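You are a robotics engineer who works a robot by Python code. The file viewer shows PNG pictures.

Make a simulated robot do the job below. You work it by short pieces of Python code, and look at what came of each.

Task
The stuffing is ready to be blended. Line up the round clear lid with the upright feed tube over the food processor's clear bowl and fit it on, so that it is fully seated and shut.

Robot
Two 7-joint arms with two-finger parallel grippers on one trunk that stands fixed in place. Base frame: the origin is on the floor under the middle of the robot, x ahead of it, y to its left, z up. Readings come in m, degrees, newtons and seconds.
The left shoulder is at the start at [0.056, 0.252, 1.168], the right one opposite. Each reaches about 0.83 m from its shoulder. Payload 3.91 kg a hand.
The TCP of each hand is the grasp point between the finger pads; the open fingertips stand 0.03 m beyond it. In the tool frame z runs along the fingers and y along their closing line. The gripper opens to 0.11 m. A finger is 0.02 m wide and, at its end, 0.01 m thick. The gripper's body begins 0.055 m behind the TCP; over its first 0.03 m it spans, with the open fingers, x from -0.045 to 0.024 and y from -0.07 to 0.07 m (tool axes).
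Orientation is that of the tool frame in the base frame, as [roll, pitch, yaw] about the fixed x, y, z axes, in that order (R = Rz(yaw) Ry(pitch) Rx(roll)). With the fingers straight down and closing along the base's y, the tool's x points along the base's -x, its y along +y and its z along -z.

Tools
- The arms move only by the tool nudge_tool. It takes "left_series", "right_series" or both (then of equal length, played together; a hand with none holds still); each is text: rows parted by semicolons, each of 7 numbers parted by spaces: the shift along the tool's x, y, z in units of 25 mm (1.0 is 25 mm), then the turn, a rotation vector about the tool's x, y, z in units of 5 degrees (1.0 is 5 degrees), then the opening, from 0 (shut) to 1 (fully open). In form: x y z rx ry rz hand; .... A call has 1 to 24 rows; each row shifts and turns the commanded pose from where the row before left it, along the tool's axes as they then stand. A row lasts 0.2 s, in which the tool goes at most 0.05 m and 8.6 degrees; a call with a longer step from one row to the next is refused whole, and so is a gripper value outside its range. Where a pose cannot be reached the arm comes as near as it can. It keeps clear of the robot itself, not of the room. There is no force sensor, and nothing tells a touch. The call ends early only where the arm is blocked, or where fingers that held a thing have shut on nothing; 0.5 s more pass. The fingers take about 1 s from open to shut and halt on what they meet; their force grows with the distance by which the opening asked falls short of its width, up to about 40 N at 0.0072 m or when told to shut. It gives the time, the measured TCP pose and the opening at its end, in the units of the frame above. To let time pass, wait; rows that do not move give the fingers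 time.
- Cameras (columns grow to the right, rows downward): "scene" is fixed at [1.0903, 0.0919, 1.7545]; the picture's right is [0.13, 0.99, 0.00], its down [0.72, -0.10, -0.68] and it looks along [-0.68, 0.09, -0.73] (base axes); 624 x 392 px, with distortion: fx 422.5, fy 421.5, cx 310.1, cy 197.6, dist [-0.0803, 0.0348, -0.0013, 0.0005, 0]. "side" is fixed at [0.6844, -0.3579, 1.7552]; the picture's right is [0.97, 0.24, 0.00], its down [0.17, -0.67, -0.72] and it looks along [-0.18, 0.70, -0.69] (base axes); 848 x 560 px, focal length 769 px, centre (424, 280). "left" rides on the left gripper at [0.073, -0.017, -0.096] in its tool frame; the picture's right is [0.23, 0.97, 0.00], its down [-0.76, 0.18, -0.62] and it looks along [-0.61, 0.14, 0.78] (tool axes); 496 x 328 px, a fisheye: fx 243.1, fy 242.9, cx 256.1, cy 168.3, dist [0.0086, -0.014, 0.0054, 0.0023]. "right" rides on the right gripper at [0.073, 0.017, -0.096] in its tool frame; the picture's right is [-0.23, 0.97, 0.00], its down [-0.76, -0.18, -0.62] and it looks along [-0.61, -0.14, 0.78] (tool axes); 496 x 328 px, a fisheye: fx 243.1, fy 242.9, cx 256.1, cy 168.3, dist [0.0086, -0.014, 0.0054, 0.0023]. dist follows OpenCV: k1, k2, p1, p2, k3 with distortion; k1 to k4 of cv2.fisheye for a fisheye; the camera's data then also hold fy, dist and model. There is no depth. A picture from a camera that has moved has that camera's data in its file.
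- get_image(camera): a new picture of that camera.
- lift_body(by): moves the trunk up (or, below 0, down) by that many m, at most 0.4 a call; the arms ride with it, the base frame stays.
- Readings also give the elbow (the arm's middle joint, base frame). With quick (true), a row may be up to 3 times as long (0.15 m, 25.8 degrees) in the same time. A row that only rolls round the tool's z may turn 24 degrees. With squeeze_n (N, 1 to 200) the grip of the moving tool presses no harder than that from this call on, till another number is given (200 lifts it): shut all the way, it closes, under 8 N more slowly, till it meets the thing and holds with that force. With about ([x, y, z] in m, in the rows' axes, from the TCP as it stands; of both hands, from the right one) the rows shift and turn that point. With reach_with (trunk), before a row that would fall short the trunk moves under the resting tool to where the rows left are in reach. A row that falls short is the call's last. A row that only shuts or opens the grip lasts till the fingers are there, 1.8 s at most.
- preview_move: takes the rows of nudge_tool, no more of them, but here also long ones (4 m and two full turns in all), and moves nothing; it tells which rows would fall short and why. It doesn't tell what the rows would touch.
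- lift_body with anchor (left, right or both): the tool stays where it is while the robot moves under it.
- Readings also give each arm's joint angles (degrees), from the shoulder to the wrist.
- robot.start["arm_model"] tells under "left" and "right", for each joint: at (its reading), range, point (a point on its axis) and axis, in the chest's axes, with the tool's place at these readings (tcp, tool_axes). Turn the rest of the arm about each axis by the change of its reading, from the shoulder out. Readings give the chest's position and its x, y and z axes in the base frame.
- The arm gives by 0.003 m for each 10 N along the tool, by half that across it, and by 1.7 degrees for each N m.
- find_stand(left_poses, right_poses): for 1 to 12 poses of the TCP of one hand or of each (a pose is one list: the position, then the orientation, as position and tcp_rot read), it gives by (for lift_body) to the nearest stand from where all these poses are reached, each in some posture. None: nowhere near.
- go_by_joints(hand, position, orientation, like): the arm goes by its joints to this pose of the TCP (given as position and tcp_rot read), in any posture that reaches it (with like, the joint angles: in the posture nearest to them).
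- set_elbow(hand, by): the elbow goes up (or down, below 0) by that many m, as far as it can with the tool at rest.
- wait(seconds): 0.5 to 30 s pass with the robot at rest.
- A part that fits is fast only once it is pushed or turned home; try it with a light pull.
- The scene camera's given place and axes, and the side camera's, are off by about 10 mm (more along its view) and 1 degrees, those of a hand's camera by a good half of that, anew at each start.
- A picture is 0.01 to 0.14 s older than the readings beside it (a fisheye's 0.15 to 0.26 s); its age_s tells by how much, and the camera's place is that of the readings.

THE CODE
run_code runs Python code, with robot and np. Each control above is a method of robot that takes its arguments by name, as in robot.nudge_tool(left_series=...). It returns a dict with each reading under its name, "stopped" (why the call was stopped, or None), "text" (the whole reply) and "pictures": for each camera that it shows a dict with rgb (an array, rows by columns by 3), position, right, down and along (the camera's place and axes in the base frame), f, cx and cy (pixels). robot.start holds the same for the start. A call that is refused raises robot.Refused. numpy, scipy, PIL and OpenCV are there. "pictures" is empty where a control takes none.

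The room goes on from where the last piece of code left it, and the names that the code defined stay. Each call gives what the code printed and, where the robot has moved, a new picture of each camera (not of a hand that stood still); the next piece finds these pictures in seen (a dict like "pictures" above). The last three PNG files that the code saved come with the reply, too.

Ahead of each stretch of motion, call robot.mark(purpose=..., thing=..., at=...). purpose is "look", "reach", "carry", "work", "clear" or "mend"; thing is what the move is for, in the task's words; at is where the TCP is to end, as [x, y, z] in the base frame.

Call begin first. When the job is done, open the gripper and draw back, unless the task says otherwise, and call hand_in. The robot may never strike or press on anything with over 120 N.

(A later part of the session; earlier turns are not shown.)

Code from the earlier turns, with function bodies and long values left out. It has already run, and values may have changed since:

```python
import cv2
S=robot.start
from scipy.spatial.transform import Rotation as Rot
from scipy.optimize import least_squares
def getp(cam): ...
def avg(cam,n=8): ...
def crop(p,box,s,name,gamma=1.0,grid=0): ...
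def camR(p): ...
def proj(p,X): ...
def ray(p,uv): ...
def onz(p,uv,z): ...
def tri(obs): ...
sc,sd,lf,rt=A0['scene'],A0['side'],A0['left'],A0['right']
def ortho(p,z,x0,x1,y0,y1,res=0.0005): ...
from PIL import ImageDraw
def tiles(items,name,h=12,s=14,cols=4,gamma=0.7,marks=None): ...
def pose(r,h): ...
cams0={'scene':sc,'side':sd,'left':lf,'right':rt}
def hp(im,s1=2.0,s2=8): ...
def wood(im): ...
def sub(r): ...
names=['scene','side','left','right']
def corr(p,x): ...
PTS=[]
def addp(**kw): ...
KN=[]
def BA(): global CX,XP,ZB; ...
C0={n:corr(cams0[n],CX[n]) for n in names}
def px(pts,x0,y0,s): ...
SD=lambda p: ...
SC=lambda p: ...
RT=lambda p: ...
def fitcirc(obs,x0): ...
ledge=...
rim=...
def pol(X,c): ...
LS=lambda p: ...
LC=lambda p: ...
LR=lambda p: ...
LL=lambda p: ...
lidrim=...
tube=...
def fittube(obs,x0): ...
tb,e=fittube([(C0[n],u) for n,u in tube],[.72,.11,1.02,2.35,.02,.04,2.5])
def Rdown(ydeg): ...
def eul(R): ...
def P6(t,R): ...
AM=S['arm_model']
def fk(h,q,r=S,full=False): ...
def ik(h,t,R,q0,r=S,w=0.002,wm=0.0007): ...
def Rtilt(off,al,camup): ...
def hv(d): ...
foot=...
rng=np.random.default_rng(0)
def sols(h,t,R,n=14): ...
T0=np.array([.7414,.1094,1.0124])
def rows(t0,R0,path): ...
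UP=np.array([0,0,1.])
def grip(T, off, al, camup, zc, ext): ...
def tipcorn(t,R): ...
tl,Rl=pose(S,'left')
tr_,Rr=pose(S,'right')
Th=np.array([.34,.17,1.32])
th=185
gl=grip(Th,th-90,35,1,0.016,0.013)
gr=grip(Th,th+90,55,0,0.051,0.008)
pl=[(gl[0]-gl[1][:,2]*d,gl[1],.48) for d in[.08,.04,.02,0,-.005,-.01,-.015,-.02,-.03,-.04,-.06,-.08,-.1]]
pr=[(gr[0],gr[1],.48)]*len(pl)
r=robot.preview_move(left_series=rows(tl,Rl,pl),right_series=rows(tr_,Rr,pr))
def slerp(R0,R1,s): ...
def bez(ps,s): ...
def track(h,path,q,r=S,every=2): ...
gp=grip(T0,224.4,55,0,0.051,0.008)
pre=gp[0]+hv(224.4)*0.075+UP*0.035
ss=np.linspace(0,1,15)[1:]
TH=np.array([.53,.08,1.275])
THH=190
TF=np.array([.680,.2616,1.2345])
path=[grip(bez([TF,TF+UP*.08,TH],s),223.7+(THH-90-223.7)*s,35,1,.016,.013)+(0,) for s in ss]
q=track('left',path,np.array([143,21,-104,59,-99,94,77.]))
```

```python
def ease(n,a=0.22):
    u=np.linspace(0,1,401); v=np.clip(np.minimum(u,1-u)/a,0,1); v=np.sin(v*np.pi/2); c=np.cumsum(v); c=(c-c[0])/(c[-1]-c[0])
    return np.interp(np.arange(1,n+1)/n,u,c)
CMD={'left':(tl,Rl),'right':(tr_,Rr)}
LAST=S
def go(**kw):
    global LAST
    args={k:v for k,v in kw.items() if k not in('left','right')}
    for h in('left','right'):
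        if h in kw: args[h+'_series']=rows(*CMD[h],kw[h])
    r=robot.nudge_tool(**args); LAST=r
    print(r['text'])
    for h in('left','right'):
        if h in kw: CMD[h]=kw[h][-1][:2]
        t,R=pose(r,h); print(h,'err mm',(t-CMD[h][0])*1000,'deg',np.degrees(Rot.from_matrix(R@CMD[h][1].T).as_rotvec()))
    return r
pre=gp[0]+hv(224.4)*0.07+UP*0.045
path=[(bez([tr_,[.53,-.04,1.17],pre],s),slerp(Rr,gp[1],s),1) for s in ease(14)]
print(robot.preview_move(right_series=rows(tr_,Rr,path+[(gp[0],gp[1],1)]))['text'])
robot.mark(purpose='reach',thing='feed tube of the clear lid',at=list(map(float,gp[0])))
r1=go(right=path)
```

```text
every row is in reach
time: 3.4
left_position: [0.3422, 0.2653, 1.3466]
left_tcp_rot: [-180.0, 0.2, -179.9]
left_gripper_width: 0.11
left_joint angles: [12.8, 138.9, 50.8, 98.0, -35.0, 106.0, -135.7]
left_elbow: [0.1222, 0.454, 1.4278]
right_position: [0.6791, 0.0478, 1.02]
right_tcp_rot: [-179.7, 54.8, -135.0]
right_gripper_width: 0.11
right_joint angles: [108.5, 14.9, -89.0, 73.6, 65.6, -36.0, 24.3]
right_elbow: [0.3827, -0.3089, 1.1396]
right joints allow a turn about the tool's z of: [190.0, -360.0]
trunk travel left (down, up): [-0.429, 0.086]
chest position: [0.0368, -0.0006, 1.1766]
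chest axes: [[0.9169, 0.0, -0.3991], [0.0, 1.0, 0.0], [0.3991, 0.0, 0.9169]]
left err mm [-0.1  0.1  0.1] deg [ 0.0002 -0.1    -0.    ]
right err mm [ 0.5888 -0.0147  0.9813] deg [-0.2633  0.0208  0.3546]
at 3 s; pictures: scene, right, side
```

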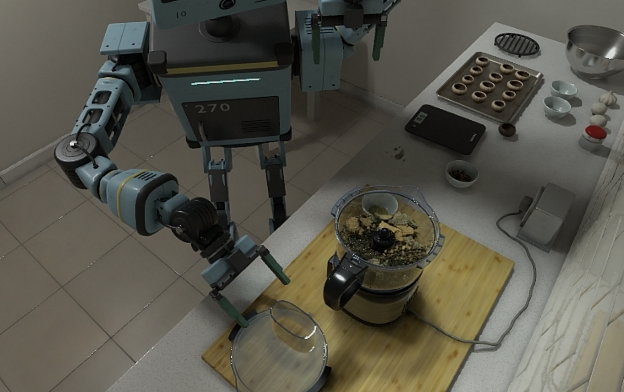

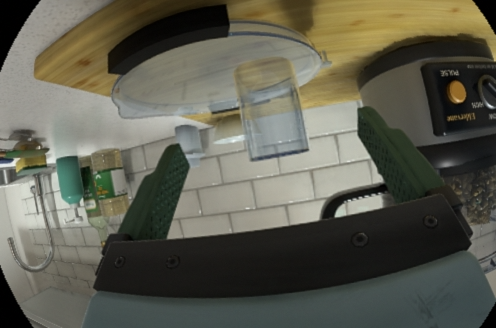

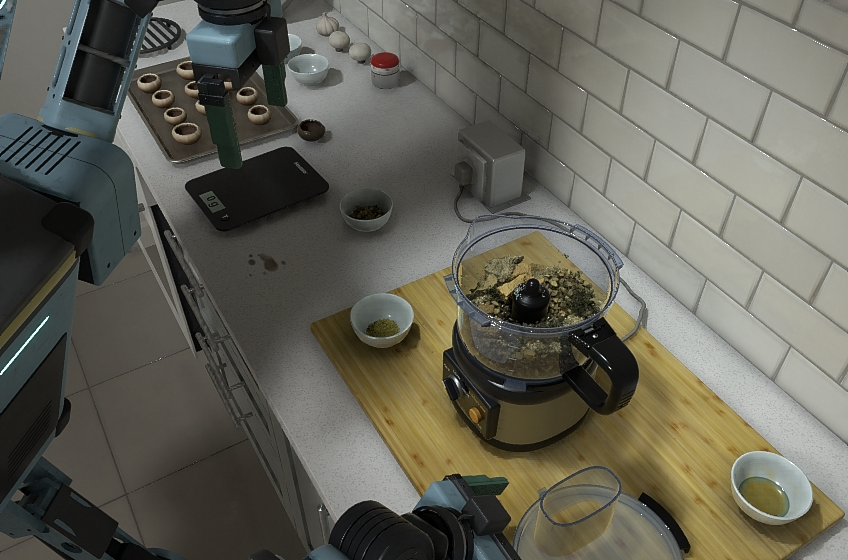

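```python
A1={c:avg(c,6 if c=='right' else 2) for c in['scene','side','right']}
LID=dict(r=0.0957,zd=0.0,ht=0.0705,a=0.0255,b=0.0484,n=2.62,e=0.045)
def lidcurves(L=LID):
    # lid frame: origin centre of the disc's top, x to the key
    a=np.linspace(0,2*np.pi,121); c,s=np.cos(a),np.sin(a); cs=[]
    cs.append(np.stack([L['r']*c,L['r']*s,0*a-0.002],1))
    x=L['e']+L['a']*np.sign(c)*np.abs(c)**(2/L['n']); y=L['b']*np.sign(s)*np.abs(s)**(2/L['n'])
    cs+= [np.stack([x,y,0*a+z],1) for z in(0,L['ht'])]
    for m in(90,-90):
        b=np.radians(m+np.linspace(-22,22,23)); cs.append(np.stack([.108*np.cos(b),.108*np.sin(b),0*b],1))
    cs.append(np.array([[.096,-.004,-.002],[.1045,-.004,-.002],[.1045,.004,-.002],[.096,.004,-.002]]))
    return cs
def Rz(d): return Rot.from_euler('z',d,degrees=True).as_matrix()
def over(p,curves,box,s,name,gamma=0.8,flip=False,rad=1):
    im=crop(p,box,s,None,gamma); d=ImageDraw.Draw(im)
    for c in curves:
        for u,v in (proj(p,c)+.5-np.array(box[:2]))*s: d.ellipse([u-rad,v-rad,u+rad,v+rad],fill=(255,0,0))
    if flip: im=im.rotate(180)
    im.save(name)
def place(cs,t,R): return [c@R.T+t for c in cs]
def fing(r,h):
    t,R=pose(r,h); w=r[h+'_gripper_width']/2
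    return [np.array([[x,sy*y,0.03] for x in(-.01,.01) for y in (w,w+.01) for sy in(-1,1)])@R.T+t]
cs=place(lidcurves(),np.array([.7729,.0772,.9419]),Rz(134.4))+fing(r1,'right')
C1={n:corr(A1[n],CX[n]) for n in A1}
over(C1['right'],cs,(95,0,375,180),6,'a.png'); over(C1['scene'],cs,(195,235,345,392),7,'b.png'); over(C1['side'],cs,(440,440,720,560),5,'c.png')
```

```text
at 3 s; pictures: a.png, b.png, c.png
```

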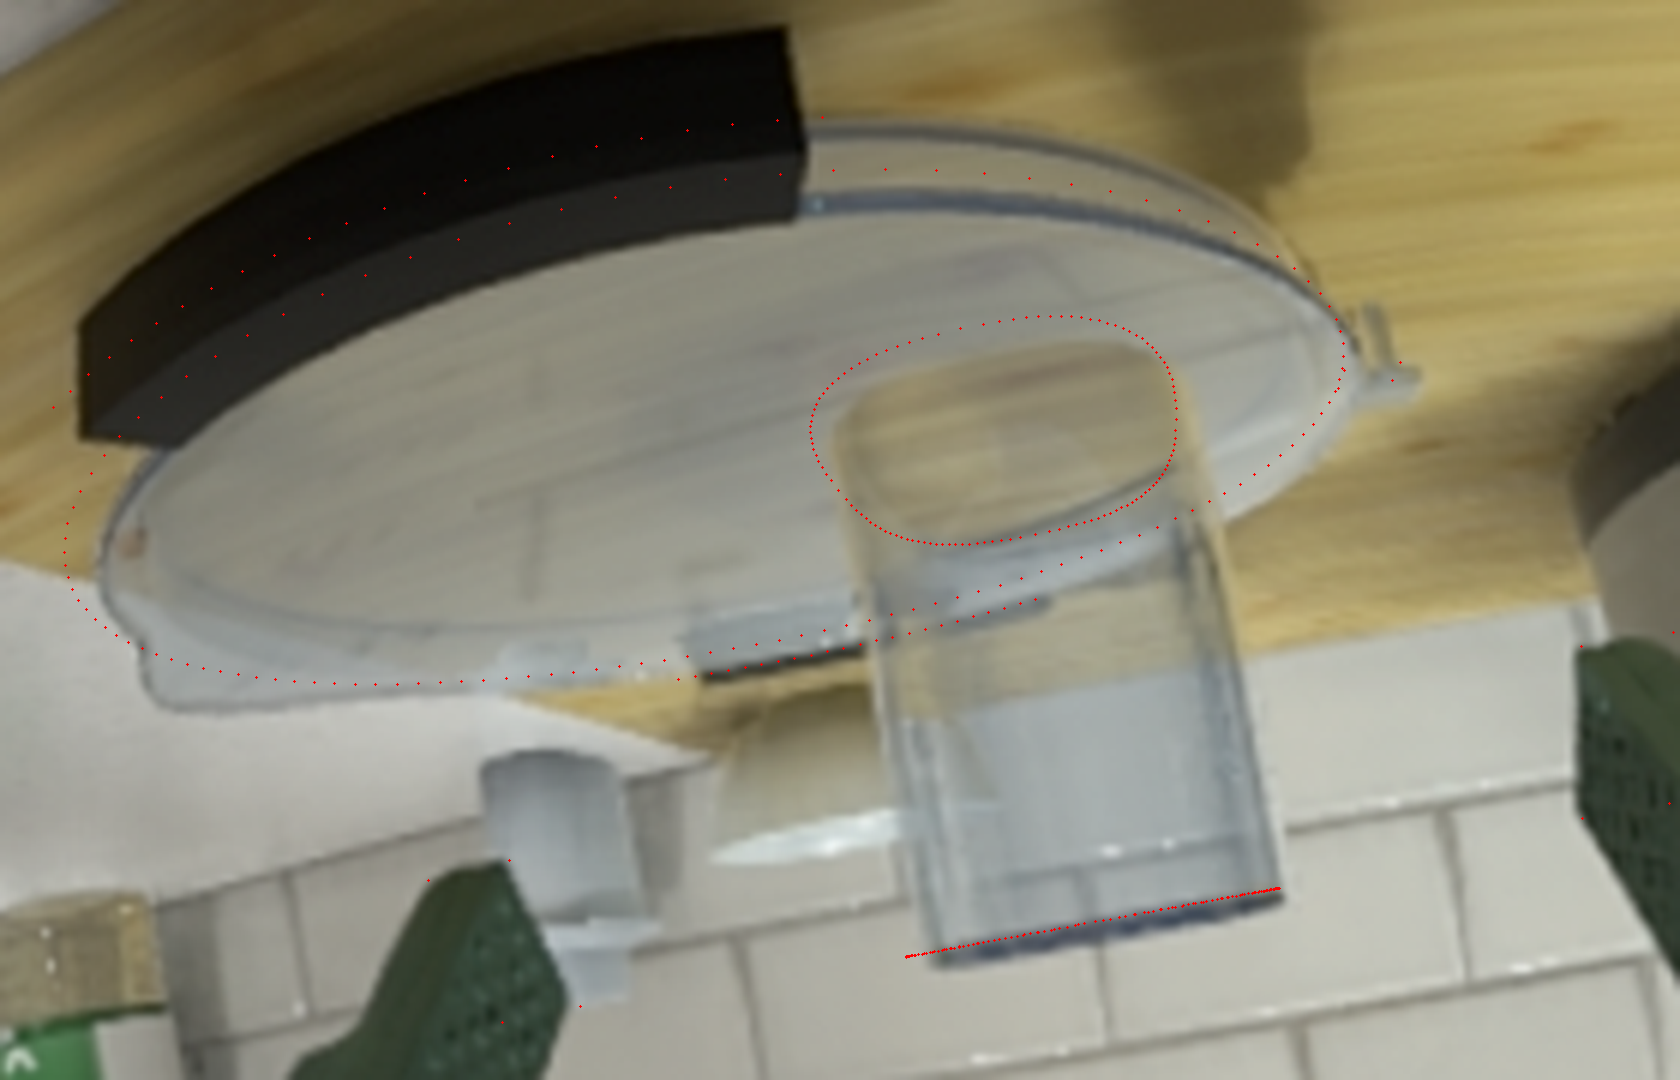

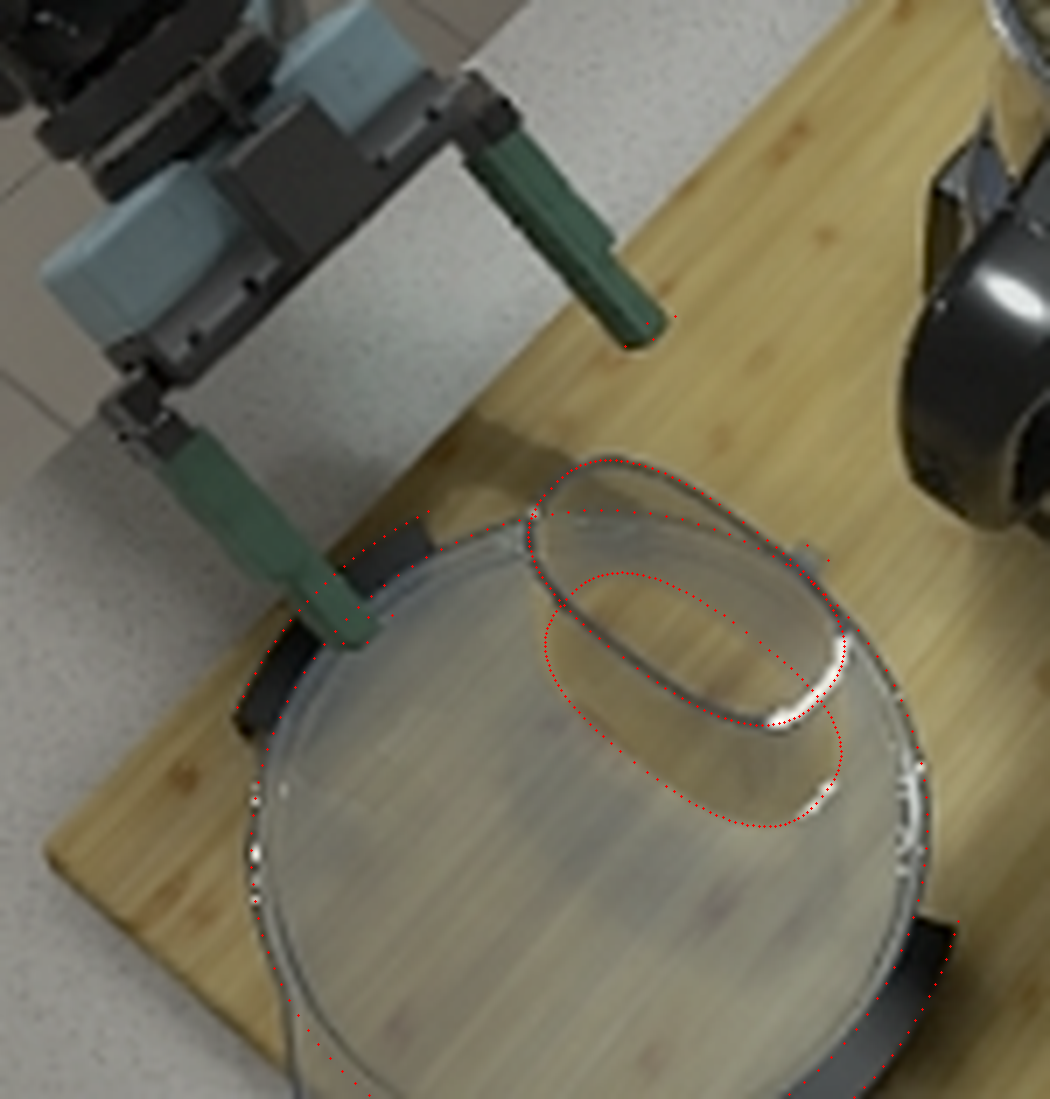

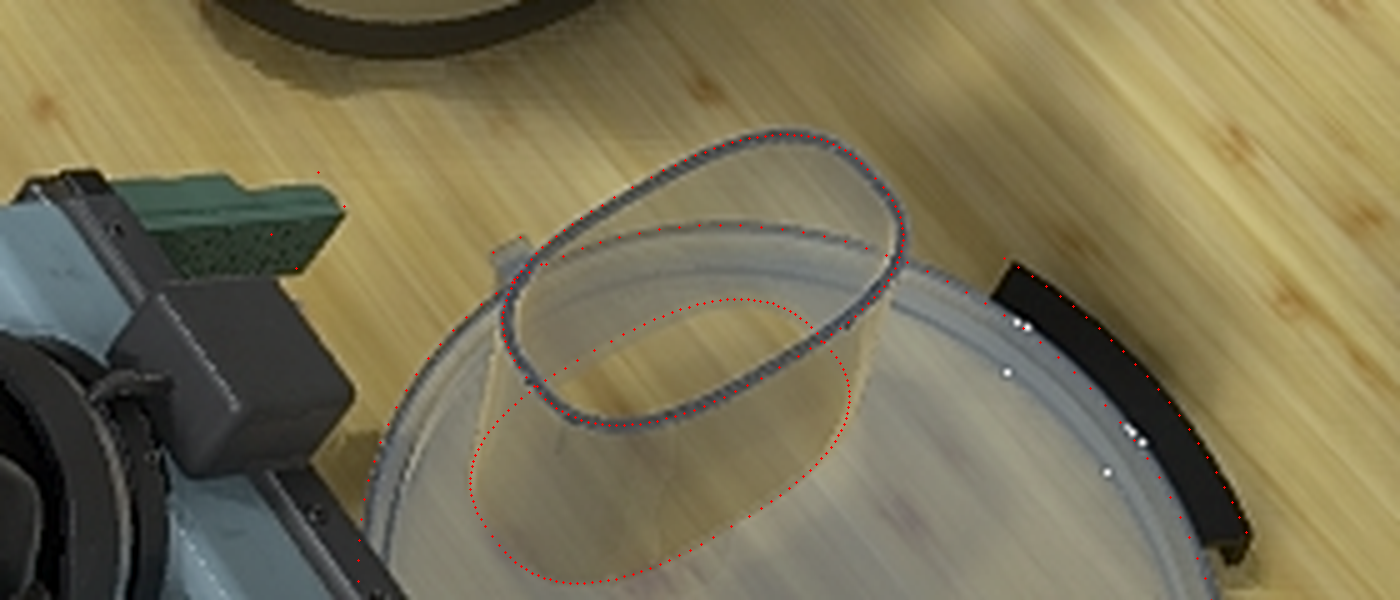

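```python
R1=lambda p:px(p,95,0,6)
t,R=pose(r1,'right')
KN.append(('side',A1['side'],px((345,211),440,440,5),t+R@np.array([-.0097,.055,.03]),0.8))
KN.append(('side',A1['side'],px((300,271),440,440,5),t+R@np.array([.0097,.055,.03]),0.8))
KN.append(('scene',A1['scene'],px((629,349),195,235,7),t+R@np.array([-.0097,.055,.03]),0.7))
KN.append(('scene',A1['scene'],px((378,612),195,235,7),t+R@np.array([-.0097,-.055,.03]),1.0))
PTS.append(dict(obs=[('scene',sc,LC((357,215)),.6),('right',A1['right'],R1((807,152)),.7)],plane=False))
PTS.append(dict(obs=[('scene',sc,LC((120,475)),.6),('right',A1['right'],R1((80,438)),.7)],plane=False))
PTS.append(dict(obs=[('side',sd,LS((1002,535)),.6),('right',A1['right'],R1((703,683)),.7)],plane=False))
PTS.append(dict(obs=[('right',rt,LR((337,224)),.7),('right',A1['right'],R1((787,27)),.7)],plane=False))
PTS.append(dict(obs=[('side',sd,LS((259,244)),.7),('scene',sc,LC((866,255)),.7),('right',A1['right'],R1((1418,380)),1.)],plane=False))
o1=ortho(C1['right'],ZB,0.28,1.08,-0.12,0.68,0.001); o0=ortho(C0['scene'],ZB,0.28,1.08,-0.12,0.68,0.001)
H1,H0=hp(o1),hp(o0)
for uv in [px((182,776),195,235,7),px((825,235),195,235,7),px((722,437),195,235,7),px((790,140),195,235,7),LC((392,130)),px((762,355),195,235,7)]:
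    X=onz(C0['scene'],uv,ZB)[0]; r=int(round((X[0]-.28)*1000)); c=int(round((X[1]+.12)*1000)); hh=9;sr=9
    m=sub(cv2.matchTemplate(H1[r-hh-sr:r+hh+sr+1,c-hh-sr:c+hh+sr+1],H0[r-hh:r+hh+1,c-hh:c+hh+1],cv2.TM_CCOEFF_NORMED)); print(X,m)
    if m and m[2]>.85:
        PTS.append(dict(obs=[('scene',sc,proj(C0['scene'],[.28+r*.001,-.12+c*.001,ZB])[0],.5),('right',A1['right'],proj(C1['right'],[.28+(r-sr+m[1])*.001,-.12+(c-sr+m[0])*.001,ZB])[0],.7)],plane=True))
sdv=BA(); print(XP[-11:])
C0={n:corr(cams0[n],CX[n]) for n in names}; C1={n:corr(A1[n],CX[n]) for n in A1}
print('ledge',fitcirc([(C0[n],u) for n,u in ledge],[.65,.29,1.16,.08])[0]); print('rim',fitcirc([(C0[n],u) for n,u in rim],[.65,.29,1.16,.08])[0])
lc,e=fitcirc([(C0[n],u) for n,u in lidrim[:2]]+[(C1['right'],R1([(830,203),(950,201),(1100,215),(1230,250),(1320,310),(1355,360),(104,570),(125,500),(160,457)]))],[.76,.07,.95,.09]); print(lc,e)
tb,e=fittube([(C0[n],u) for n,u in tube[:2]],[.72,.11,1.02,2.35,.02,.04,2.5]); print('tube',tb,np.degrees(tb[3]),e,pol(tb,lc))
```

```text
[ 0.7427 -0.04    0.9282] (np.float32(12.993832), np.float32(12.28078), 0.9706075191497803)
[0.5809 0.1693 0.9282] (np.float32(15.10491), np.float32(8.638633), 0.5149761438369751)
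[0.6509 0.1277 0.9282] (np.float32(13.516188), np.float32(10.745779), 0.8682679533958435)
[0.5421 0.1623 0.9282] None
[0.6456 0.0411 0.9282] None
[0.6233 0.1435 0.9282] (np.float32(14.5574875), np.float32(8.717651), 0.7311956882476807)
{'scene': array([ 0.0102,  0.0059, -0.0119, -0.0182, -0.0059, -0.0114]), 'side': array([-0.0008, -0.0001, -0.0091, -0.0001, -0.0044, -0.0051]), 'left': array([-0.0006,  0.0026,  0.0055,  0.0046,  0.0075,  0.0046]), 'right': array([-0.0076, -0.0008,  0.0001,  0.001 , -0.0044, -0.0029])} 0.9291298452240422 0.000734868540025512
rms 0.5950897933045302
[ 1.5  0.8 -1.  -1.5 -0.5 -0.9 -0.1 -0.  -0.8 -0.  -0.4 -0.4 -0.1  0.6  0.8  0.6  1.   0.6 -1.8 -0.2  0.   0.1 -0.6 -0.4  1.  -0.2 -0.3  0.   0.1
  0.2 -1.2  0.1  0.9 -1.3  0.4 -0.4 -0.5  0.1 -1.3  0.8  0.5 -0.3  0.4  0.4 -0.1 -0.4 -1.2  0.7  0.3 -0.3  0.7  0.1 -0.5  0.1 -0.1  0.3  0.4  1.
  0.1  1.2  3.4 -1.4  0.6  0.7]
[-0.1 -0.2  0.1 -0.  -0.2 -0.5  0.3  0.5 -0.1 -0.3 -0.2  0.2 -0.3 -0.2 -0.1 -0.1 -0.7 -0.2 -0.1 -0.8 -0.5  0.1  0.1  0.7 -0.3  0.5  0.3 -0.2  0.3
 -0.4 -0.4  0.2 -0.1  0.2  0.4  0.  -0.4 -0.2  0.1 -0.2  0.3  0.7  0.1 -0.6 -0.2  0.1 -0.1 -0.2  0.1  0.4 -0.1 -0.4  0.2  0.6  0.1  0.   0.   0.1
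 -0.1  0.   0.  -0.5  0.1  0.3  0.4 -0.4 -0.   2.6 -0.9  0.1 -0.2 -0.6  0.  -0.   0.2  0.6 -0.2  0.1  0.  -0.2 -0.4  0.2  0.1  0.   0.   0.1  0.1
 -0.1  0.   0.1 -0.3  0.1  0.2 -0.1 -0.1  0.2  0.   0.1 -0.2  0.2 -0.4  0.1  0.3 -0.1  0.2 -0.1 -0.   0.2  0.2 -0.1  0.1  0.   0.   0.5 -0.1 -0.2
  0.  -0.1 -1.1 -2.8 -0.4  0.  -0.3 -0.   0.1 -0.8 -0.3  0.5  0.2 -0.9  0.2  0.3  0.4 -0.2 -0.4  0.3 -0.2  0.5  0.3  0.   0. ]
[[ 0.2263  1.0865  0.9666]
 [ 0.2289  0.4843  0.9118]
 [ 0.7248  0.2161  1.154 ]
 [ 0.1707  0.7188  0.9295]
 [ 0.6754  0.035   0.9439]
 [ 0.7338 -0.0194  0.9437]
 [ 0.8723  0.1212  0.9425]
 [ 0.6737  0.0341  0.9313]
 [ 0.6982  0.1535  0.9413]
 [ 0.744  -0.0367  0.9292]
 [ 0.6512  0.1297  0.9291]]
ledge [0.6476 0.2958 1.1508 0.0885]
rim [0.6478 0.2955 1.1617 0.0953]
[0.7727 0.08   0.9422 0.0948] [ 0.8  0.8  0.  -0.2 -0.3 -0.1 -0.8 -0.6  0.7  1.   0.6 -0.3 -0.3  0.9 -1.3  0.1  0.7  0.9  0.2  0.1  0.1  0.1 -0.6  0.2 -1.1 -0.8 -0.8]
tube [0.7406 0.112  1.0114 2.3554 0.024  0.0478 2.9781] 134.954999606929 [-0.5  0.5  0.4  0.5  0.1 -0.1  0.1 -0.2  0.6  0.5  0.6  0.3 -0.3  0.3 -0.2  0.2  0.2 -0.4 -0.6 -0.3 -0.  -0.3  0.7 -0.7 -0.7 -0.4 -0.2] (np.float64(0.0453), np.float64(135.0))
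at 3 s; pictures: none, as the robot has not moved
```

```python
LID.update(r=0.095,ht=0.0695,a=0.024,b=0.0478,n=3.0,e=0.0452)
T0=np.array([.7406,.1120,1.0133])
gp=grip(T0,224.9,55,0,0.0515,0.008)
t0,R0=CMD['right']
path=[(bez([t0,gp[0]-gp[1][:,2]*.03,gp[0]],s),slerp(R0,gp[1],s),1-0.33*s) for s in ease(6,.4)]+[(gp[0],gp[1],0)]
r2=go(right=path)
```

```text
time: 6.0
left_position: [0.3423, 0.2652, 1.3465]
left_tcp_rot: [-180.0, 0.1, -179.9]
left_gripper_width: 0.11
left_joint angles: [12.8, 138.9, 50.8, 98.0, -35.0, 106.0, -135.7]
left_elbow: [0.1222, 0.454, 1.4278]
right_position: [0.7288, 0.0985, 0.9746]
right_tcp_rot: [-180.0, 54.7, -135.1]
right_gripper_width: 0.0514
right_joint angles: [103.3, -2.8, -85.5, 42.3, 79.0, -31.2, 0.5]
right_elbow: [0.3813, -0.2054, 1.1125]
right joints allow a turn about the tool's z of: [180.0, -170.0]
trunk travel left (down, up): [-0.429, 0.086]
chest position: [0.0369, -0.0006, 1.1766]
chest axes: [[0.9169, 0.0, -0.3992], [0.0, 1.0, 0.0], [0.3992, 0.0, 0.9169]]
left err mm [0. 0. 0.] deg [0. 0. 0.]
right err mm [ 0.9652 -0.7792  0.1813] deg [-0.2118  0.2125  0.    ]
at 6 s; pictures: scene, right, side
```

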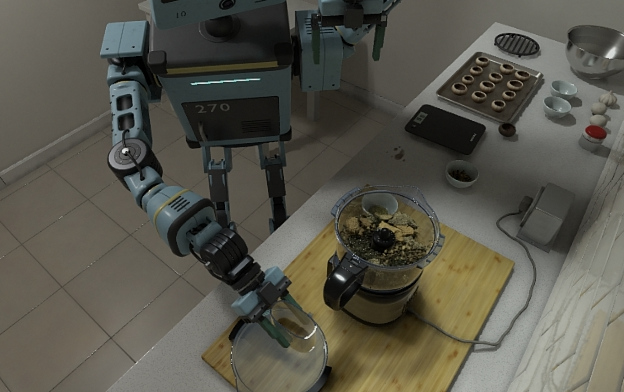

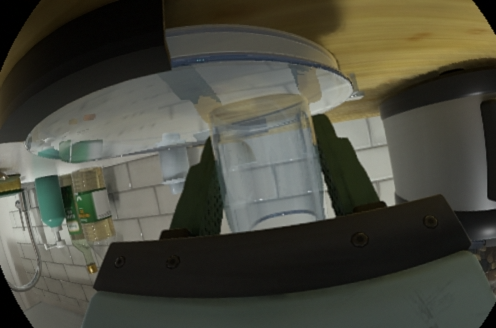

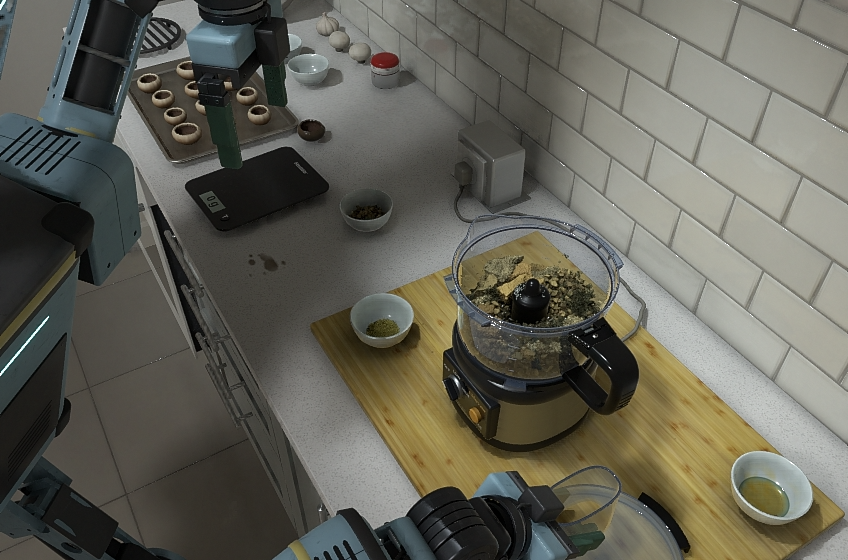

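```python
A2={c:avg(c,6 if c=='right' else 2) for c in['scene','side','right']}
TH=np.array([.53,.085,1.272]); THH=190
def carry(s): return bez([T0,T0+[-.005,-.008,.09],[.60,-.02,1.10],TH],s),134.9+(THH-134.9)*s**1.3
BC=np.array([.6477,.2957])
for s in np.linspace(0,1,13):
    T,th=carry(s); c=T-hv(th)*.0452-UP*.0695
    pts=np.vstack(place(lidcurves(),c,Rz(th)))
    hp_=np.array([[*(BC+hv(-46.2)[:2]*rr+hv(43.8)[:2]*w),z] for rr in np.linspace(.1,.178,9) for w in(-.015,0,.015) for z in np.linspace(1.05,1.16,12)])
    dh=np.linalg.norm(pts[:,None]-hp_[None],axis=2).min()
    print(round(s,2),c,round(th),'handle',round(dh,3),'bowl',round((np.linalg.norm(pts[:,:2]-BC,axis=1)-.106).min(),3))
gl=grip(TH,THH-90,35,1,.016,.013); preL=gl[0]-gl[1][:,2]*.10
qL,e1,e2=ik('left',preL,gl[1],np.array([150,34,-85,73,-50,88,-25.]),r2,w=0.01); print(preL,qL,e1,e2)
q0=np.array(r2['left_joint angles'])
for s in np.linspace(0,1,11):
    t,R,p=fk('left',q0+(qL-q0)*s,r2,True); print(round(s,1),t,R[:,2],p[3])
tl,Rl=CMD['left']
pl=[(tl+(preL-tl)*s,slerp(Rl,gl[1],s),.8) for s in np.linspace(0,1,7)[1:]]+[(gl[0],gl[1],.8)]
TF=np.array([*(BC+hv(-46.2)[:2]*.0452),1.2345])
pl+=[grip(bez([TH,TF+UP*.08,TF],s),100+(223.8-100)*s,35,1,.016,.013)+(.5,) for s in np.linspace(0,1,13)[1:]]
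print(robot.preview_move(left_series=rows(tl,Rl,pl))['text'])
```

```text
0.0 [0.7725 0.08   0.9438] 135 handle 0.037 bowl 0.043
0.08 [0.7698 0.077  0.9645] 137 handle 0.018 bowl 0.046
0.17 [0.7629 0.071  0.9823] 140 handle 0.018 bowl 0.051
0.25 [0.752  0.0631 0.998 ] 144 handle 0.033 bowl 0.054
0.33 [0.7377 0.0542 1.0126] 148 handle 0.037 bowl 0.057
0.42 [0.7206 0.0457 1.0271] 153 handle 0.025 bowl 0.059
0.5 [0.7014 0.0387 1.0424] 157 handle 0.025 bowl 0.053
0.58 [0.6805 0.0343 1.0594] 162 handle 0.038 bowl 0.05
0.67 [0.6587 0.0337 1.079 ] 167 handle 0.053 bowl 0.048
0.75 [0.6366 0.0381 1.1022] 173 handle 0.068 bowl 0.044
0.83 [0.6147 0.0487 1.1299] 178 handle 0.08 bowl 0.035
0.92 [0.5938 0.0666 1.163 ] 184 handle 0.087 bowl 0.021
1.0 [0.5745 0.0928 1.2025] 190 handle 0.093 bowl 0.004
[0.5183 0.1511 1.3518] [148.0505  34.1515 -84.8923  70.0934 -48.7241  92.3063 -30.4974] 0.0009960207676204746 0.001252826160770242
0.0 [0.3422 0.2637 1.345 ] [-0.0005 -0.0014 -1.    ] [0.1234 0.4526 1.4265]
0.1 [0.3328 0.3512 1.3651] [ 0.1384 -0.1847 -0.973 ] [0.0683 0.5008 1.3906]
0.2 [0.3224 0.4273 1.3584] [ 0.2612 -0.3657 -0.8933] [0.0348 0.5397 1.3362]
0.3 [0.3253 0.4805 1.3305] [ 0.3412 -0.5322 -0.7748] [0.0286 0.5672 1.2743]
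0.4 [0.3491 0.5026 1.295 ] [ 0.3615 -0.6743 -0.6439] [0.0504 0.5819 1.2173]
0.5 [0.3913 0.4905 1.2675] [ 0.3206 -0.7831 -0.5329] [0.0951 0.583  1.1768]
0.6 [0.4407 0.4466 1.2583] [ 0.2336 -0.8502 -0.4718] [0.1534 0.5707 1.1611]
0.7 [0.4839 0.3786 1.269 ] [ 0.1304 -0.8676 -0.4797] [0.2133 0.5458 1.1735]
0.8 [0.5113 0.2982 1.2935] [ 0.0502 -0.8283 -0.558 ] [0.2626 0.5098 1.212 ]
0.9 [0.521  0.2184 1.3228] [ 0.0314 -0.7274 -0.6855] [0.2916 0.465  1.2696]
1.0 [0.5183 0.1511 1.3518] [ 0.0996 -0.5649 -0.8191] [0.2945 0.4135 1.3364]
left hand would fall short: row 16, 17, 18, 19 (row 16: joint 2 at its end (1 is at the shoulder); short by 0.013 m and 11.0 degrees; another posture of the arm reaches the last pose; with reach_with the robot looks for a place from which the rows are in reach)
at 6 s; pictures: scene, side
```

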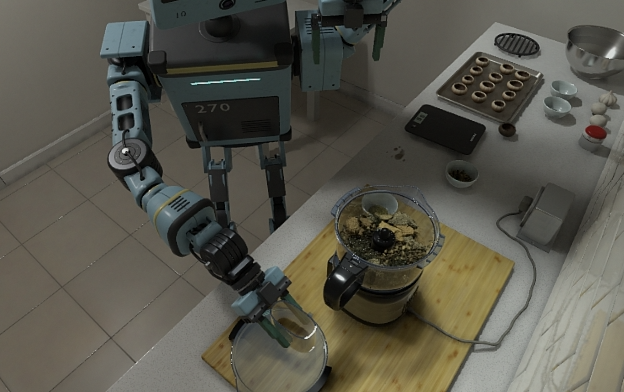

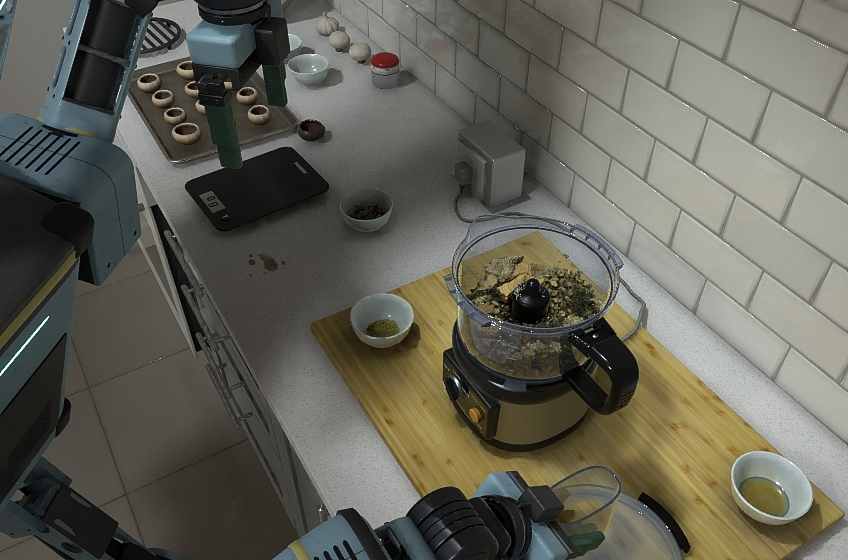

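```python
robot.mark(purpose='reach',thing='feed tube of the clear lid (handover to the left hand)',at=list(map(float,preL)))
try:
    r3=robot.go_by_joints(hand='left',position=list(map(float,preL)),orientation=eul(gl[1]),like=list(map(float,qL))); print(r3['text']); LAST=r3
    CMD['left']=(preL,gl[1])
except robot.Refused as e: print('refused',e)
```

```text
refused it found no way there; nothing moved
at 6 s; pictures: scene, side
```

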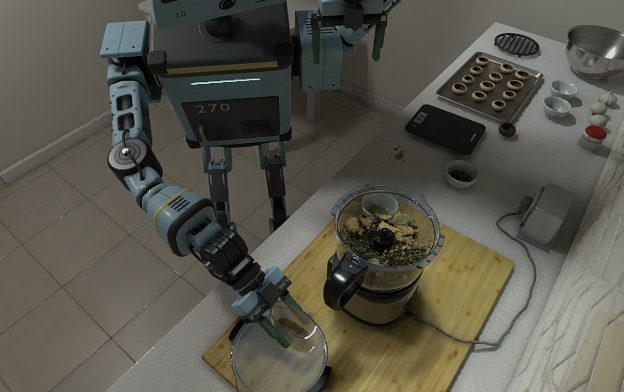

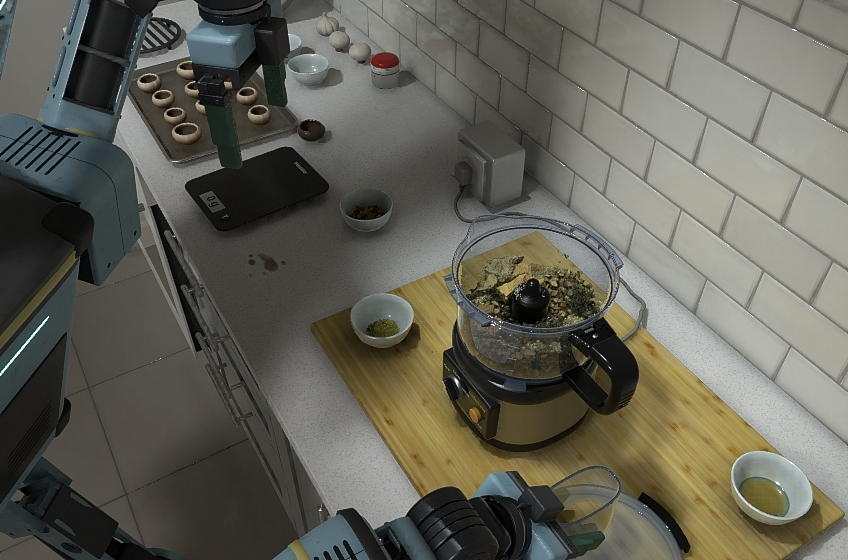

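```python
def jcheck(q1):
    ts=np.array([fk('left',q0+(q1-q0)*s,r2)[0] for s in np.linspace(0,1,15)])
    a,b=ts[0],ts[-1]; u=np.clip((ts-a)@(b-a)/((b-a)@(b-a)),0,1)
    dev=np.linalg.norm(ts-(a+u[:,None]*(b-a)),axis=1).max(); sink=min(a[2],b[2])-ts[:,2].min()
    return dev,sink,np.linalg.norm(np.diff(ts,axis=0),axis=1).sum()+np.linalg.norm(b-preL)
res=[]
for x in(.40,.44,.48):
  for y in(.19,.23,.27):
    for z in(1.35,1.39):
      for fr in(.6,1.):
        for j1 in(135,155):
          t=np.array([x,y,z]); R=slerp(Rl,gl[1],fr)
          q,e1,e2=ik('left',t,R,np.array([j1,50,65-j1,90,-50,88,-45.]),r2,w=0.01)
          if e1<.5: res.append((jcheck(q),t,fr,q))
res=[a for a in res if a[0][0]<.17 and a[0][1]<.045]; res.sort(key=lambda a:a[0][2])
print(len(res))
for a in res[:14]: print(np.round(a[0],3),a[1],a[2],np.round(a[3]))
```

```text
0
at 6 s; pictures: none, as the robot has not moved
```

```python
from scipy.optimize import minimize
def cost(q,j2max):
    dev,sink,L=jcheck(q); t,R=fk('left',q,r2)
    ang=lambda A,B:np.linalg.norm(Rot.from_matrix(A.T@B).as_rotvec())
    return L+0.15*(ang(Rl,R)+ang(R,gl[1]))+0.001*(np.linalg.norm(q-q0)+np.linalg.norm(qL-q))+2000*max(0,dev-.17)**2+2000*max(0,sink-.035)**2+0.01*max(0,q[1]-j2max)**2+2000*max(0,1.29-t[2])**2
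WP={}
for j2max in(50,62):
    s=minimize(cost,q0+(qL-q0)*.8,args=(j2max,),method='L-BFGS-B',options=dict(maxiter=40,eps=1e-3)); q=s.x
    t,R,p=fk('left',q,r2,True); print(j2max,np.round(q,1),jcheck(q),t,R[:,2],R[:,0],p[3]); WP[j2max]=(q,t,R)
for f in(.7,.75,.8,.85,.9): print(f,jcheck(q0+(qL-q0)*f),np.round(q0+(qL-q0)*f))
```

```text
50 [ 94.1  50.2  -8.1 112.6 -50.  102.8 -40.9] (np.float64(0.1621368673989941), np.float64(0.02220919205935612), np.float64(0.5753993888530574)) [0.3439 0.2538 1.2978] [ 0.0098 -0.8115 -0.5843] [-0.5144 -0.5052  0.693 ] [0.2691 0.5043 1.1246]
62 [ 60.1  62.3  18.6 121.3 -45.3  78.1 -60.2] (np.float64(0.0717790148111968), np.float64(0.006939647066753762), np.float64(0.4339748724736975)) [0.3359 0.2927 1.2962] [ 0.2245 -0.9492 -0.2202] [-0.6373 -0.3139  0.7038] [0.1653 0.5504 1.0679]
0.7 (np.float64(0.18664646216649), np.float64(0.01074759107341361), np.float64(0.7237605918276191)) [107.  66. -44.  78. -45.  96. -62.]
0.75 (np.float64(0.21386218662430131), np.float64(0.021852035380773405), np.float64(0.7251202244174956)) [114.  60. -51.  77. -45.  96. -57.]
0.8 (np.float64(0.2349341723338795), np.float64(0.034723591152211464), np.float64(0.7257668362457588)) [121.  55. -58.  76. -46.  95. -52.]
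0.85 (np.float64(0.24583709673514564), np.float64(0.04958827496296103), np.float64(0.7259579994752601)) [128.  50. -65.  74. -47.  94. -46.]
0.9 (np.float64(0.24742063273835455), np.float64(0.06432001493178752), np.float64(0.7258870388604823)) [135.  45. -71.  73. -47.  94. -41.]
at 6 s; pictures: none, as the robot has not moved
```

```python
def cost2(q,j2max,ez):
    return cost(q,j2max)+2000*max(0,ez-fk('left',q,r2,True)[2][3][2])**2
for j2max,ez in((60,1.16),(66,1.18),(70,1.19)):
    s=minimize(cost2,np.array([105,60,-35,95,-48,95,-50.]),args=(j2max,ez),method='L-BFGS-B',options=dict(maxiter=40,eps=1e-3)); q=s.x
    t,R,p=fk('left',q,r2,True); print(j2max,np.round(q,1),np.round(jcheck(q),3),t,R[:,2],R[:,0],p[3]); WP[j2max]=(q,t,R)
```

```text
60 [101.5  60.2 -19.8 112.3 -46.2  96.6 -43.8] [0.156 0.018 0.559] [0.342  0.2585 1.3065] [ 0.0558 -0.7873 -0.614 ] [-0.4693 -0.5635  0.6799] [0.2317 0.535  1.1599]
66 [107.7  66.1 -27.9 112.9 -43.5  93.2 -45.1] [0.151 0.016 0.553] [0.3364 0.2631 1.3105] [ 0.0878 -0.773  -0.6282] [-0.439  -0.5961  0.6722] [0.2048 0.55   1.1799]
70 [111.8  70.1 -32.8 113.8 -41.7  91.1 -46. ] [0.145 0.014 0.551] [0.3301 0.268  1.3123] [ 0.1125 -0.7664 -0.6324] [-0.4224 -0.6129  0.6678] [0.1847 0.5587 1.1898]
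at 6 s; pictures: none, as the robot has not moved
```

```python
def cost3(q): return cost2(q,62,1.17)+2000*max(0,.41-fk('left',q,r2)[0][0])**2
s=minimize(cost3,np.array([108,60,-38,96,-46,95,-46.]),method='L-BFGS-B',options=dict(maxiter=40,eps=1e-3)); q=s.x
t,R,p=fk('left',q,r2,True); R=Rot.from_matrix(R).as_matrix(); jc=jcheck(q); print(np.round(q,1),np.round(jc,3),t,R[:,2],R[:,0],p[3])
if jc[0]<.19 and jc[1]<.045 and t[2]>1.28:
  try:
    r3=robot.go_by_joints(hand='left',position=list(map(float,t)),orientation=eul(R),like=list(map(float,q))); print(r3['text']); LAST=r3
    CMD['left']=(t,R)
  except robot.Refused as e: print('refused',e)
```

```text
[104.6  62.3 -25.5 101.8 -53.5  93.3 -53.6] [0.17  0.026 0.574] [0.4097 0.2962 1.3238] [ 0.2278 -0.8056 -0.5468] [-0.4527 -0.5849  0.6731] [0.2233 0.5402 1.1697]
time: 8.3
left_position: [0.4097, 0.297, 1.3252]
left_tcp_rot: [-138.0, -42.4, -127.7]
left_gripper_width: 0.11
left_joint angles: [29.6, 138.9, -0.1, 101.7, 14.6, 69.1, -115.6]
left_elbow: [0.059, 0.4715, 1.421]
right_position: [0.7288, 0.0985, 0.9746]
right_tcp_rot: [-180.0, 54.7, -135.1]
right_gripper_width: 0.0513
right_joint angles: [103.4, -2.8, -85.5, 42.5, 78.9, -31.2, 0.6]
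right_elbow: [0.3815, -0.2068, 1.1122]
trunk travel left (down, up): [-0.429, 0.086]
chest position: [0.0371, -0.0007, 1.1761]
chest axes: [[0.9164, 0.0001, -0.4003], [0.0, 1.0, 0.0001], [0.4003, -0.0001, 0.9164]]
at 8 s; pictures: scene, left, side
```

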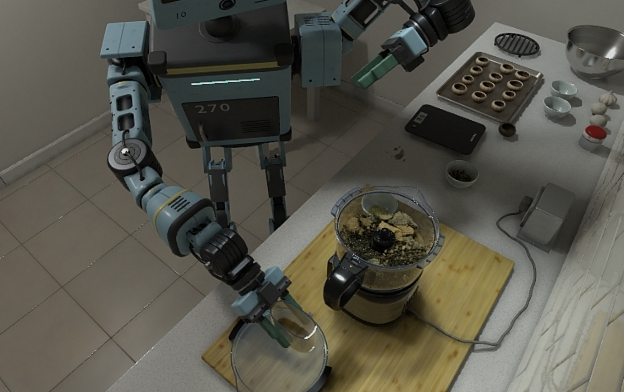

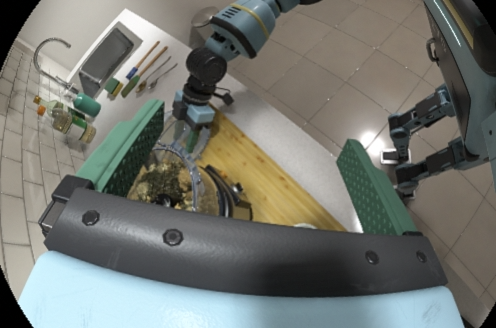

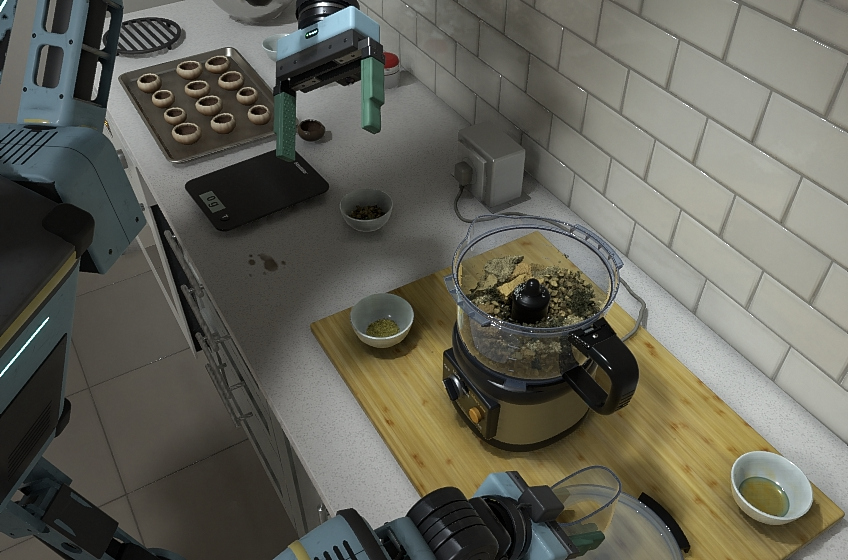

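```python
A3={c:avg(c,6 if c=='left' else 2) for c in['scene','side','left']}
q0=np.array(r3['left_joint angles'])
def ikj(h,t,R,qs,j,val,r):
    rg=np.array(AM[h]['range'])
    def f(q):
        a,B=fk(h,q,r); return np.r_[(a-t)*500,np.degrees(Rot.from_matrix(B@R.T).as_rotvec()),(q[j]-val)]
    s=least_squares(f,np.clip(qs,rg[:,0]+.3,rg[:,1]-.3),bounds=(rg[:,0],rg[:,1]),max_nfev=60); return s.x,np.linalg.norm(s.fun)
for nm,t in(('preL',preL),('hi',gl[0]-gl[1][:,2]*.16),('y',preL+[0.02,.08,-.01]),('yy',preL+[0.04,.14,-.02])):
    qs=qL.copy(); print(nm,t)
    for j3 in(-100,-85,-70,-55,-40,-25,-10,5,20):
        q,e=ikj('left',t,gl[1],qs,2,j3,r3); qs=q
        print('  ',np.round(q),round(e,1),np.round(jcheck(q),3))
```

```text
preL [0.5183 0.1511 1.3518]
   [ 156.   34. -100.   70.  -39.   87.  -36.] 0.0 [0.181 0.07  0.601]
   [148.  34. -85.  70. -49.  92. -31.] 0.0 [0.176 0.068 0.592]
   [140.  33. -70.  70. -58.  98. -26.] 0.0 [0.171 0.068 0.583]
   [133.  29. -55.  70. -68. 105. -22.] 0.0 [0.168 0.07  0.577]
   [126.  24. -40.  70. -79. 114. -20.] 0.0 [0.165 0.073 0.577]
   [120.  21. -28.  75. -86. 115. -17.] 6.5 [0.157 0.074 0.558]
   [114.  18. -19.  79. -92. 115. -16.] 14.8 [0.148 0.074 0.54 ]
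   [109.  15. -10.  83. -96. 115. -16.] 23.9 [0.141 0.074 0.525]
   [ 105.   10.   -2.   87. -101.  115.  -16.] 33.5 [0.135 0.074 0.513]
hi [0.5124 0.185  1.401 ]
   [ 160.   32. -100.   59.  -37.   97.  -39.] 0.0 [0.197 0.058 0.688]
   [153.  32. -85.  59. -47. 101. -34.] 0.0 [0.193 0.053 0.676]
   [146.  31. -70.  59. -57. 106. -30.] 0.0 [0.189 0.05  0.666]
   [139.  28. -55.  59. -67. 112. -27.] 0.0 [0.186 0.048 0.661]
   [133.  26. -41.  63. -76. 115. -23.] 3.5 [0.178 0.046 0.641]
   [127.  24. -30.  68. -83. 115. -20.] 10.2 [0.167 0.043 0.615]
   [121.  22. -19.  73. -88. 115. -18.] 17.7 [0.157 0.042 0.592]
   [116.  18. -10.  77. -93. 115. -17.] 26.1 [0.148 0.041 0.574]
   [112.  14.  -2.  80. -98. 115. -16.] 35.1 [0.141 0.039 0.56 ]
y [0.5383 0.2311 1.3418]
   [ 154.   39. -100.   64.  -41.   94.  -45.] 0.0 [0.201 0.085 0.668]
   [146.  39. -85.  64. -50.  99. -40.] 0.0 [0.198 0.079 0.656]
   [139.  38. -70.  64. -59. 104. -36.] 0.0 [0.193 0.076 0.646]
   [132.  35. -55.  64. -69. 110. -33.] 0.0 [0.189 0.075 0.639]
   [125.  32. -41.  66. -78. 115. -30.] 1.9 [0.183 0.073 0.628]
   [119.  30. -29.  71. -84. 115. -28.] 8.6 [0.173 0.07  0.602]
   [113.  27. -18.  76. -90. 115. -26.] 16.1 [0.163 0.068 0.58 ]
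   [108.  24.  -9.  80. -94. 115. -25.] 24.3 [0.155 0.066 0.562]
   [104.  20.  -0.  83. -99. 115. -25.] 33.2 [0.148 0.064 0.547]
yy [0.5583 0.2911 1.3318]
   [ 151.   40. -100.   54.  -43.  100.  -54.] 0.0 [0.228 0.103 0.752]
   [145.  40. -85.  54. -52. 104. -50.] 0.0 [0.224 0.095 0.738]
   [138.  39. -70.  54. -62. 109. -47.] 0.0 [0.221 0.089 0.728]
   [132.  36. -55.  54. -72. 115. -44.] 0.0 [0.219 0.084 0.721]
   [125.  36. -42.  59. -80. 115. -40.] 4.7 [0.208 0.076 0.692]
   [119.  35. -29.  65. -86. 115. -37.] 10.6 [0.196 0.07  0.665]
   [113.  32. -18.  70. -91. 115. -35.] 17.3 [0.185 0.066 0.641]
   [108.  29.  -8.  74. -96. 115. -34.] 24.9 [0.177 0.062 0.621]
   [ 104.   25.    1.   78. -101.  115.  -34.] 33.2 [0.169 0.058 0.606]
at 8 s; pictures: none, as the robot has not moved
```

```python
for x in(.44,.48,.52):
  for y in(.04,.09,.14):
    for z in(1.25,1.30,1.35,1.40):
        t=np.array([x,y,z]); o=[]
        for j3 in(-90,-60):
            q,e=ikj('left',t,gl[1],qL,2,j3,r3); o.append((np.round(q[[0,1,3,5]]),round(e,1),np.round(jcheck(q)[:2],3)))
        print(t,*o[0],'|',*o[1])
```

```text
[0.44 0.04 1.25] [147.  35. 102.  68.] 0.0 [0.131 0.019] | [124.  30. 102.  87.] 0.0 [0.129 0.044]
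[0.44 0.04 1.3 ] [152.  33.  95.  72.] 0.0 [0.133 0.042] | [130.  28.  95.  90.] 0.0 [0.127 0.063]
[0.44 0.04 1.35] [156.  29.  86.  78.] 0.0 [0.141 0.046] | [137.  25.  86.  94.] 0.0 [0.132 0.06 ]
[0.44 0.04 1.4 ] [160.  25.  76.  84.] 0.0 [0.154 0.029] | [143.  21.  76.  98.] 0.0 [0.145 0.039]
[0.44 0.09 1.25] [147.  43. 105.  71.] 0.0 [0.133 0.019] | [124.  38. 105.  87.] 0.0 [0.128 0.039]
[0.44 0.09 1.3 ] [152.  40.  97.  76.] 0.0 [0.135 0.042] | [130.  35.  97.  91.] 0.0 [0.127 0.058]
[0.44 0.09 1.35] [156.  36.  89.  81.] 0.0 [0.142 0.046] | [137.  32.  89.  95.] 0.0 [0.133 0.056]
[0.44 0.09 1.4 ] [160.  31.  78.  87.] 0.0 [0.155 0.029] | [143.  27.  78. 100.] 0.0 [0.145 0.035]
[0.44 0.14 1.25] [147.  50. 105.  75.] 0.0 [0.137 0.021] | [124.  45. 105.  89.] 0.0 [0.129 0.033]
[0.44 0.14 1.3 ] [152.  46.  98.  80.] 0.0 [0.139 0.044] | [130.  42.  98.  93.] 0.0 [0.129 0.053]
[0.44 0.14 1.35] [156.  42.  89.  85.] 0.0 [0.147 0.046] | [137.  38.  89.  98.] 0.0 [0.136 0.053]
[0.44 0.14 1.4 ] [160.  37.  79.  91.] 0.0 [0.159 0.03 ] | [142.  33.  79. 103.] 0.0 [0.149 0.032]
[0.48 0.04 1.25] [144.  32.  94.  70.] 0.0 [0.145 0.029] | [123.  27.  94.  88.] 0.0 [0.143 0.052]
[0.48 0.04 1.3 ] [149.  29.  86.  75.] 0.0 [0.147 0.053] | [129.  25.  86.  92.] 0.0 [0.141 0.071]
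[0.48 0.04 1.35] [153.  26.  77.  81.] 0.0 [0.156 0.057] | [136.  21.  77.  96.] 0.0 [0.148 0.069]
[0.48 0.04 1.4 ] [157.  21.  66.  87.] 0.0 [0.17  0.043] | [142.  17.  66. 100.] 0.0 [0.162 0.048]
[0.48 0.09 1.25] [144.  39.  96.  73.] 0.0 [0.146 0.028] | [123.  35.  96.  89.] 0.0 [0.141 0.046]
[0.48 0.09 1.3 ] [149.  36.  89.  78.] 0.0 [0.148 0.053] | [129.  32.  89.  93.] 0.0 [0.14  0.066]
[0.48 0.09 1.35] [153.  32.  80.  84.] 0.0 [0.157 0.057] | [135.  28.  80.  98.] 0.0 [0.147 0.065]
[0.48 0.09 1.4 ] [157.  27.  68.  90.] 0.0 [0.17  0.042] | [142.  23.  68. 103.] 0.0 [0.162 0.044]
[0.48 0.14 1.25] [144.  46.  97.  76.] 0.0 [0.149 0.03 ] | [123.  41.  97.  91.] 0.0 [0.142 0.041]
[0.48 0.14 1.3 ] [149.  42.  89.  81.] 0.0 [0.152 0.054] | [129.  38.  89.  95.] 0.0 [0.141 0.062]
[0.48 0.14 1.35] [153.  38.  80.  87.] 0.0 [0.16  0.057] | [135.  34.  80. 100.] 0.0 [0.15  0.062]
[0.48 0.14 1.4 ] [157.  33.  69.  93.] 0.0 [0.174 0.042] | [141.  29.  69. 105.] 0.0 [0.164 0.041]
[0.52 0.04 1.25] [142.  29.  84.  73.] 0.0 [0.162 0.039] | [122.  24.  84.  90.] 0.0 [0.16  0.059]
[0.52 0.04 1.3 ] [146.  25.  76.  78.] 0.0 [0.165 0.065] | [129.  21.  76.  94.] 0.0 [0.159 0.079]
[0.52 0.04 1.35] [151.  21.  66.  84.] 0.0 [0.175 0.07 ] | [135.  17.  66.  98.] 0.0 [0.167 0.078]
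[0.52 0.04 1.4 ] [155.  15.  53.  91.] 0.0 [0.192 0.059] | [142.  12.  53. 103.] 0.0 [0.186 0.057]
[0.52 0.09 1.25] [142.  35.  86.  75.] 0.0 [0.161 0.039] | [122.  31.  86.  91.] 0.0 [0.157 0.053]
[0.52 0.09 1.3 ] [146.  32.  79.  80.] 0.0 [0.165 0.065] | [129.  28.  79.  95.] 0.0 [0.157 0.074]
[0.52 0.09 1.35] [151.  28.  69.  86.] 0.0 [0.175 0.069] | [135.  24.  69. 100.] 0.0 [0.166 0.074]
[0.52 0.09 1.4 ] [155.  22.  56.  94.] 0.0 [0.191 0.057] | [141.  18.  56. 105.] 0.0 [0.183 0.054]
[0.52 0.14 1.25] [142.  41.  87.  78.] 0.0 [0.164 0.039] | [122.  37.  87.  93.] 0.0 [0.158 0.048]
[0.52 0.14 1.3 ] [146.  38.  80.  84.] 0.0 [0.168 0.064] | [128.  34.  80.  97.] 0.0 [0.159 0.07 ]
[0.52 0.14 1.35] [151.  33.  70.  90.] 0.0 [0.177 0.07 ] | [135.  29.  70. 102.] 0.0 [0.168 0.071]
[0.52 0.14 1.4 ] [155.  27.  57.  97.] 0.0 [0.193 0.056] | [141.  24.  57. 108.] 0.0 [0.185 0.052]
at 8 s; pictures: none, as the robot has not moved
```

```python
for t in([.46,.10,1.40],[.44,.085,1.41]):
    t=np.array(t); q,e=ikj('left',t,gl[1],qL,2,-85,r3); print(np.round(q),jcheck(q))
    robot.mark(purpose='reach',thing='feed tube of the clear lid (handover to the left hand)',at=list(map(float,t)))
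    try:
        r4=robot.go_by_joints(hand='left',position=list(map(float,t)),orientation=eul(gl[1]),like=list(map(float,q))); print(r4['text']); LAST=r4
        CMD['left']=(t,gl[1]); break
    except robot.Refused as e: print('refused',e)
```

```text
[156.  31. -85.  74. -44.  91. -21.] (np.float64(0.16122864944696091), np.float64(0.03584860488535413), np.float64(0.6871638723985862))
refused it found no way there; nothing moved
[158.  30. -85.  75. -42.  90. -18.] (np.float64(0.15613472980279217), np.float64(0.027112237937517714), np.float64(0.7136996241196124))
refused it found no way there; nothing moved
at 8 s; pictures: scene, side
```

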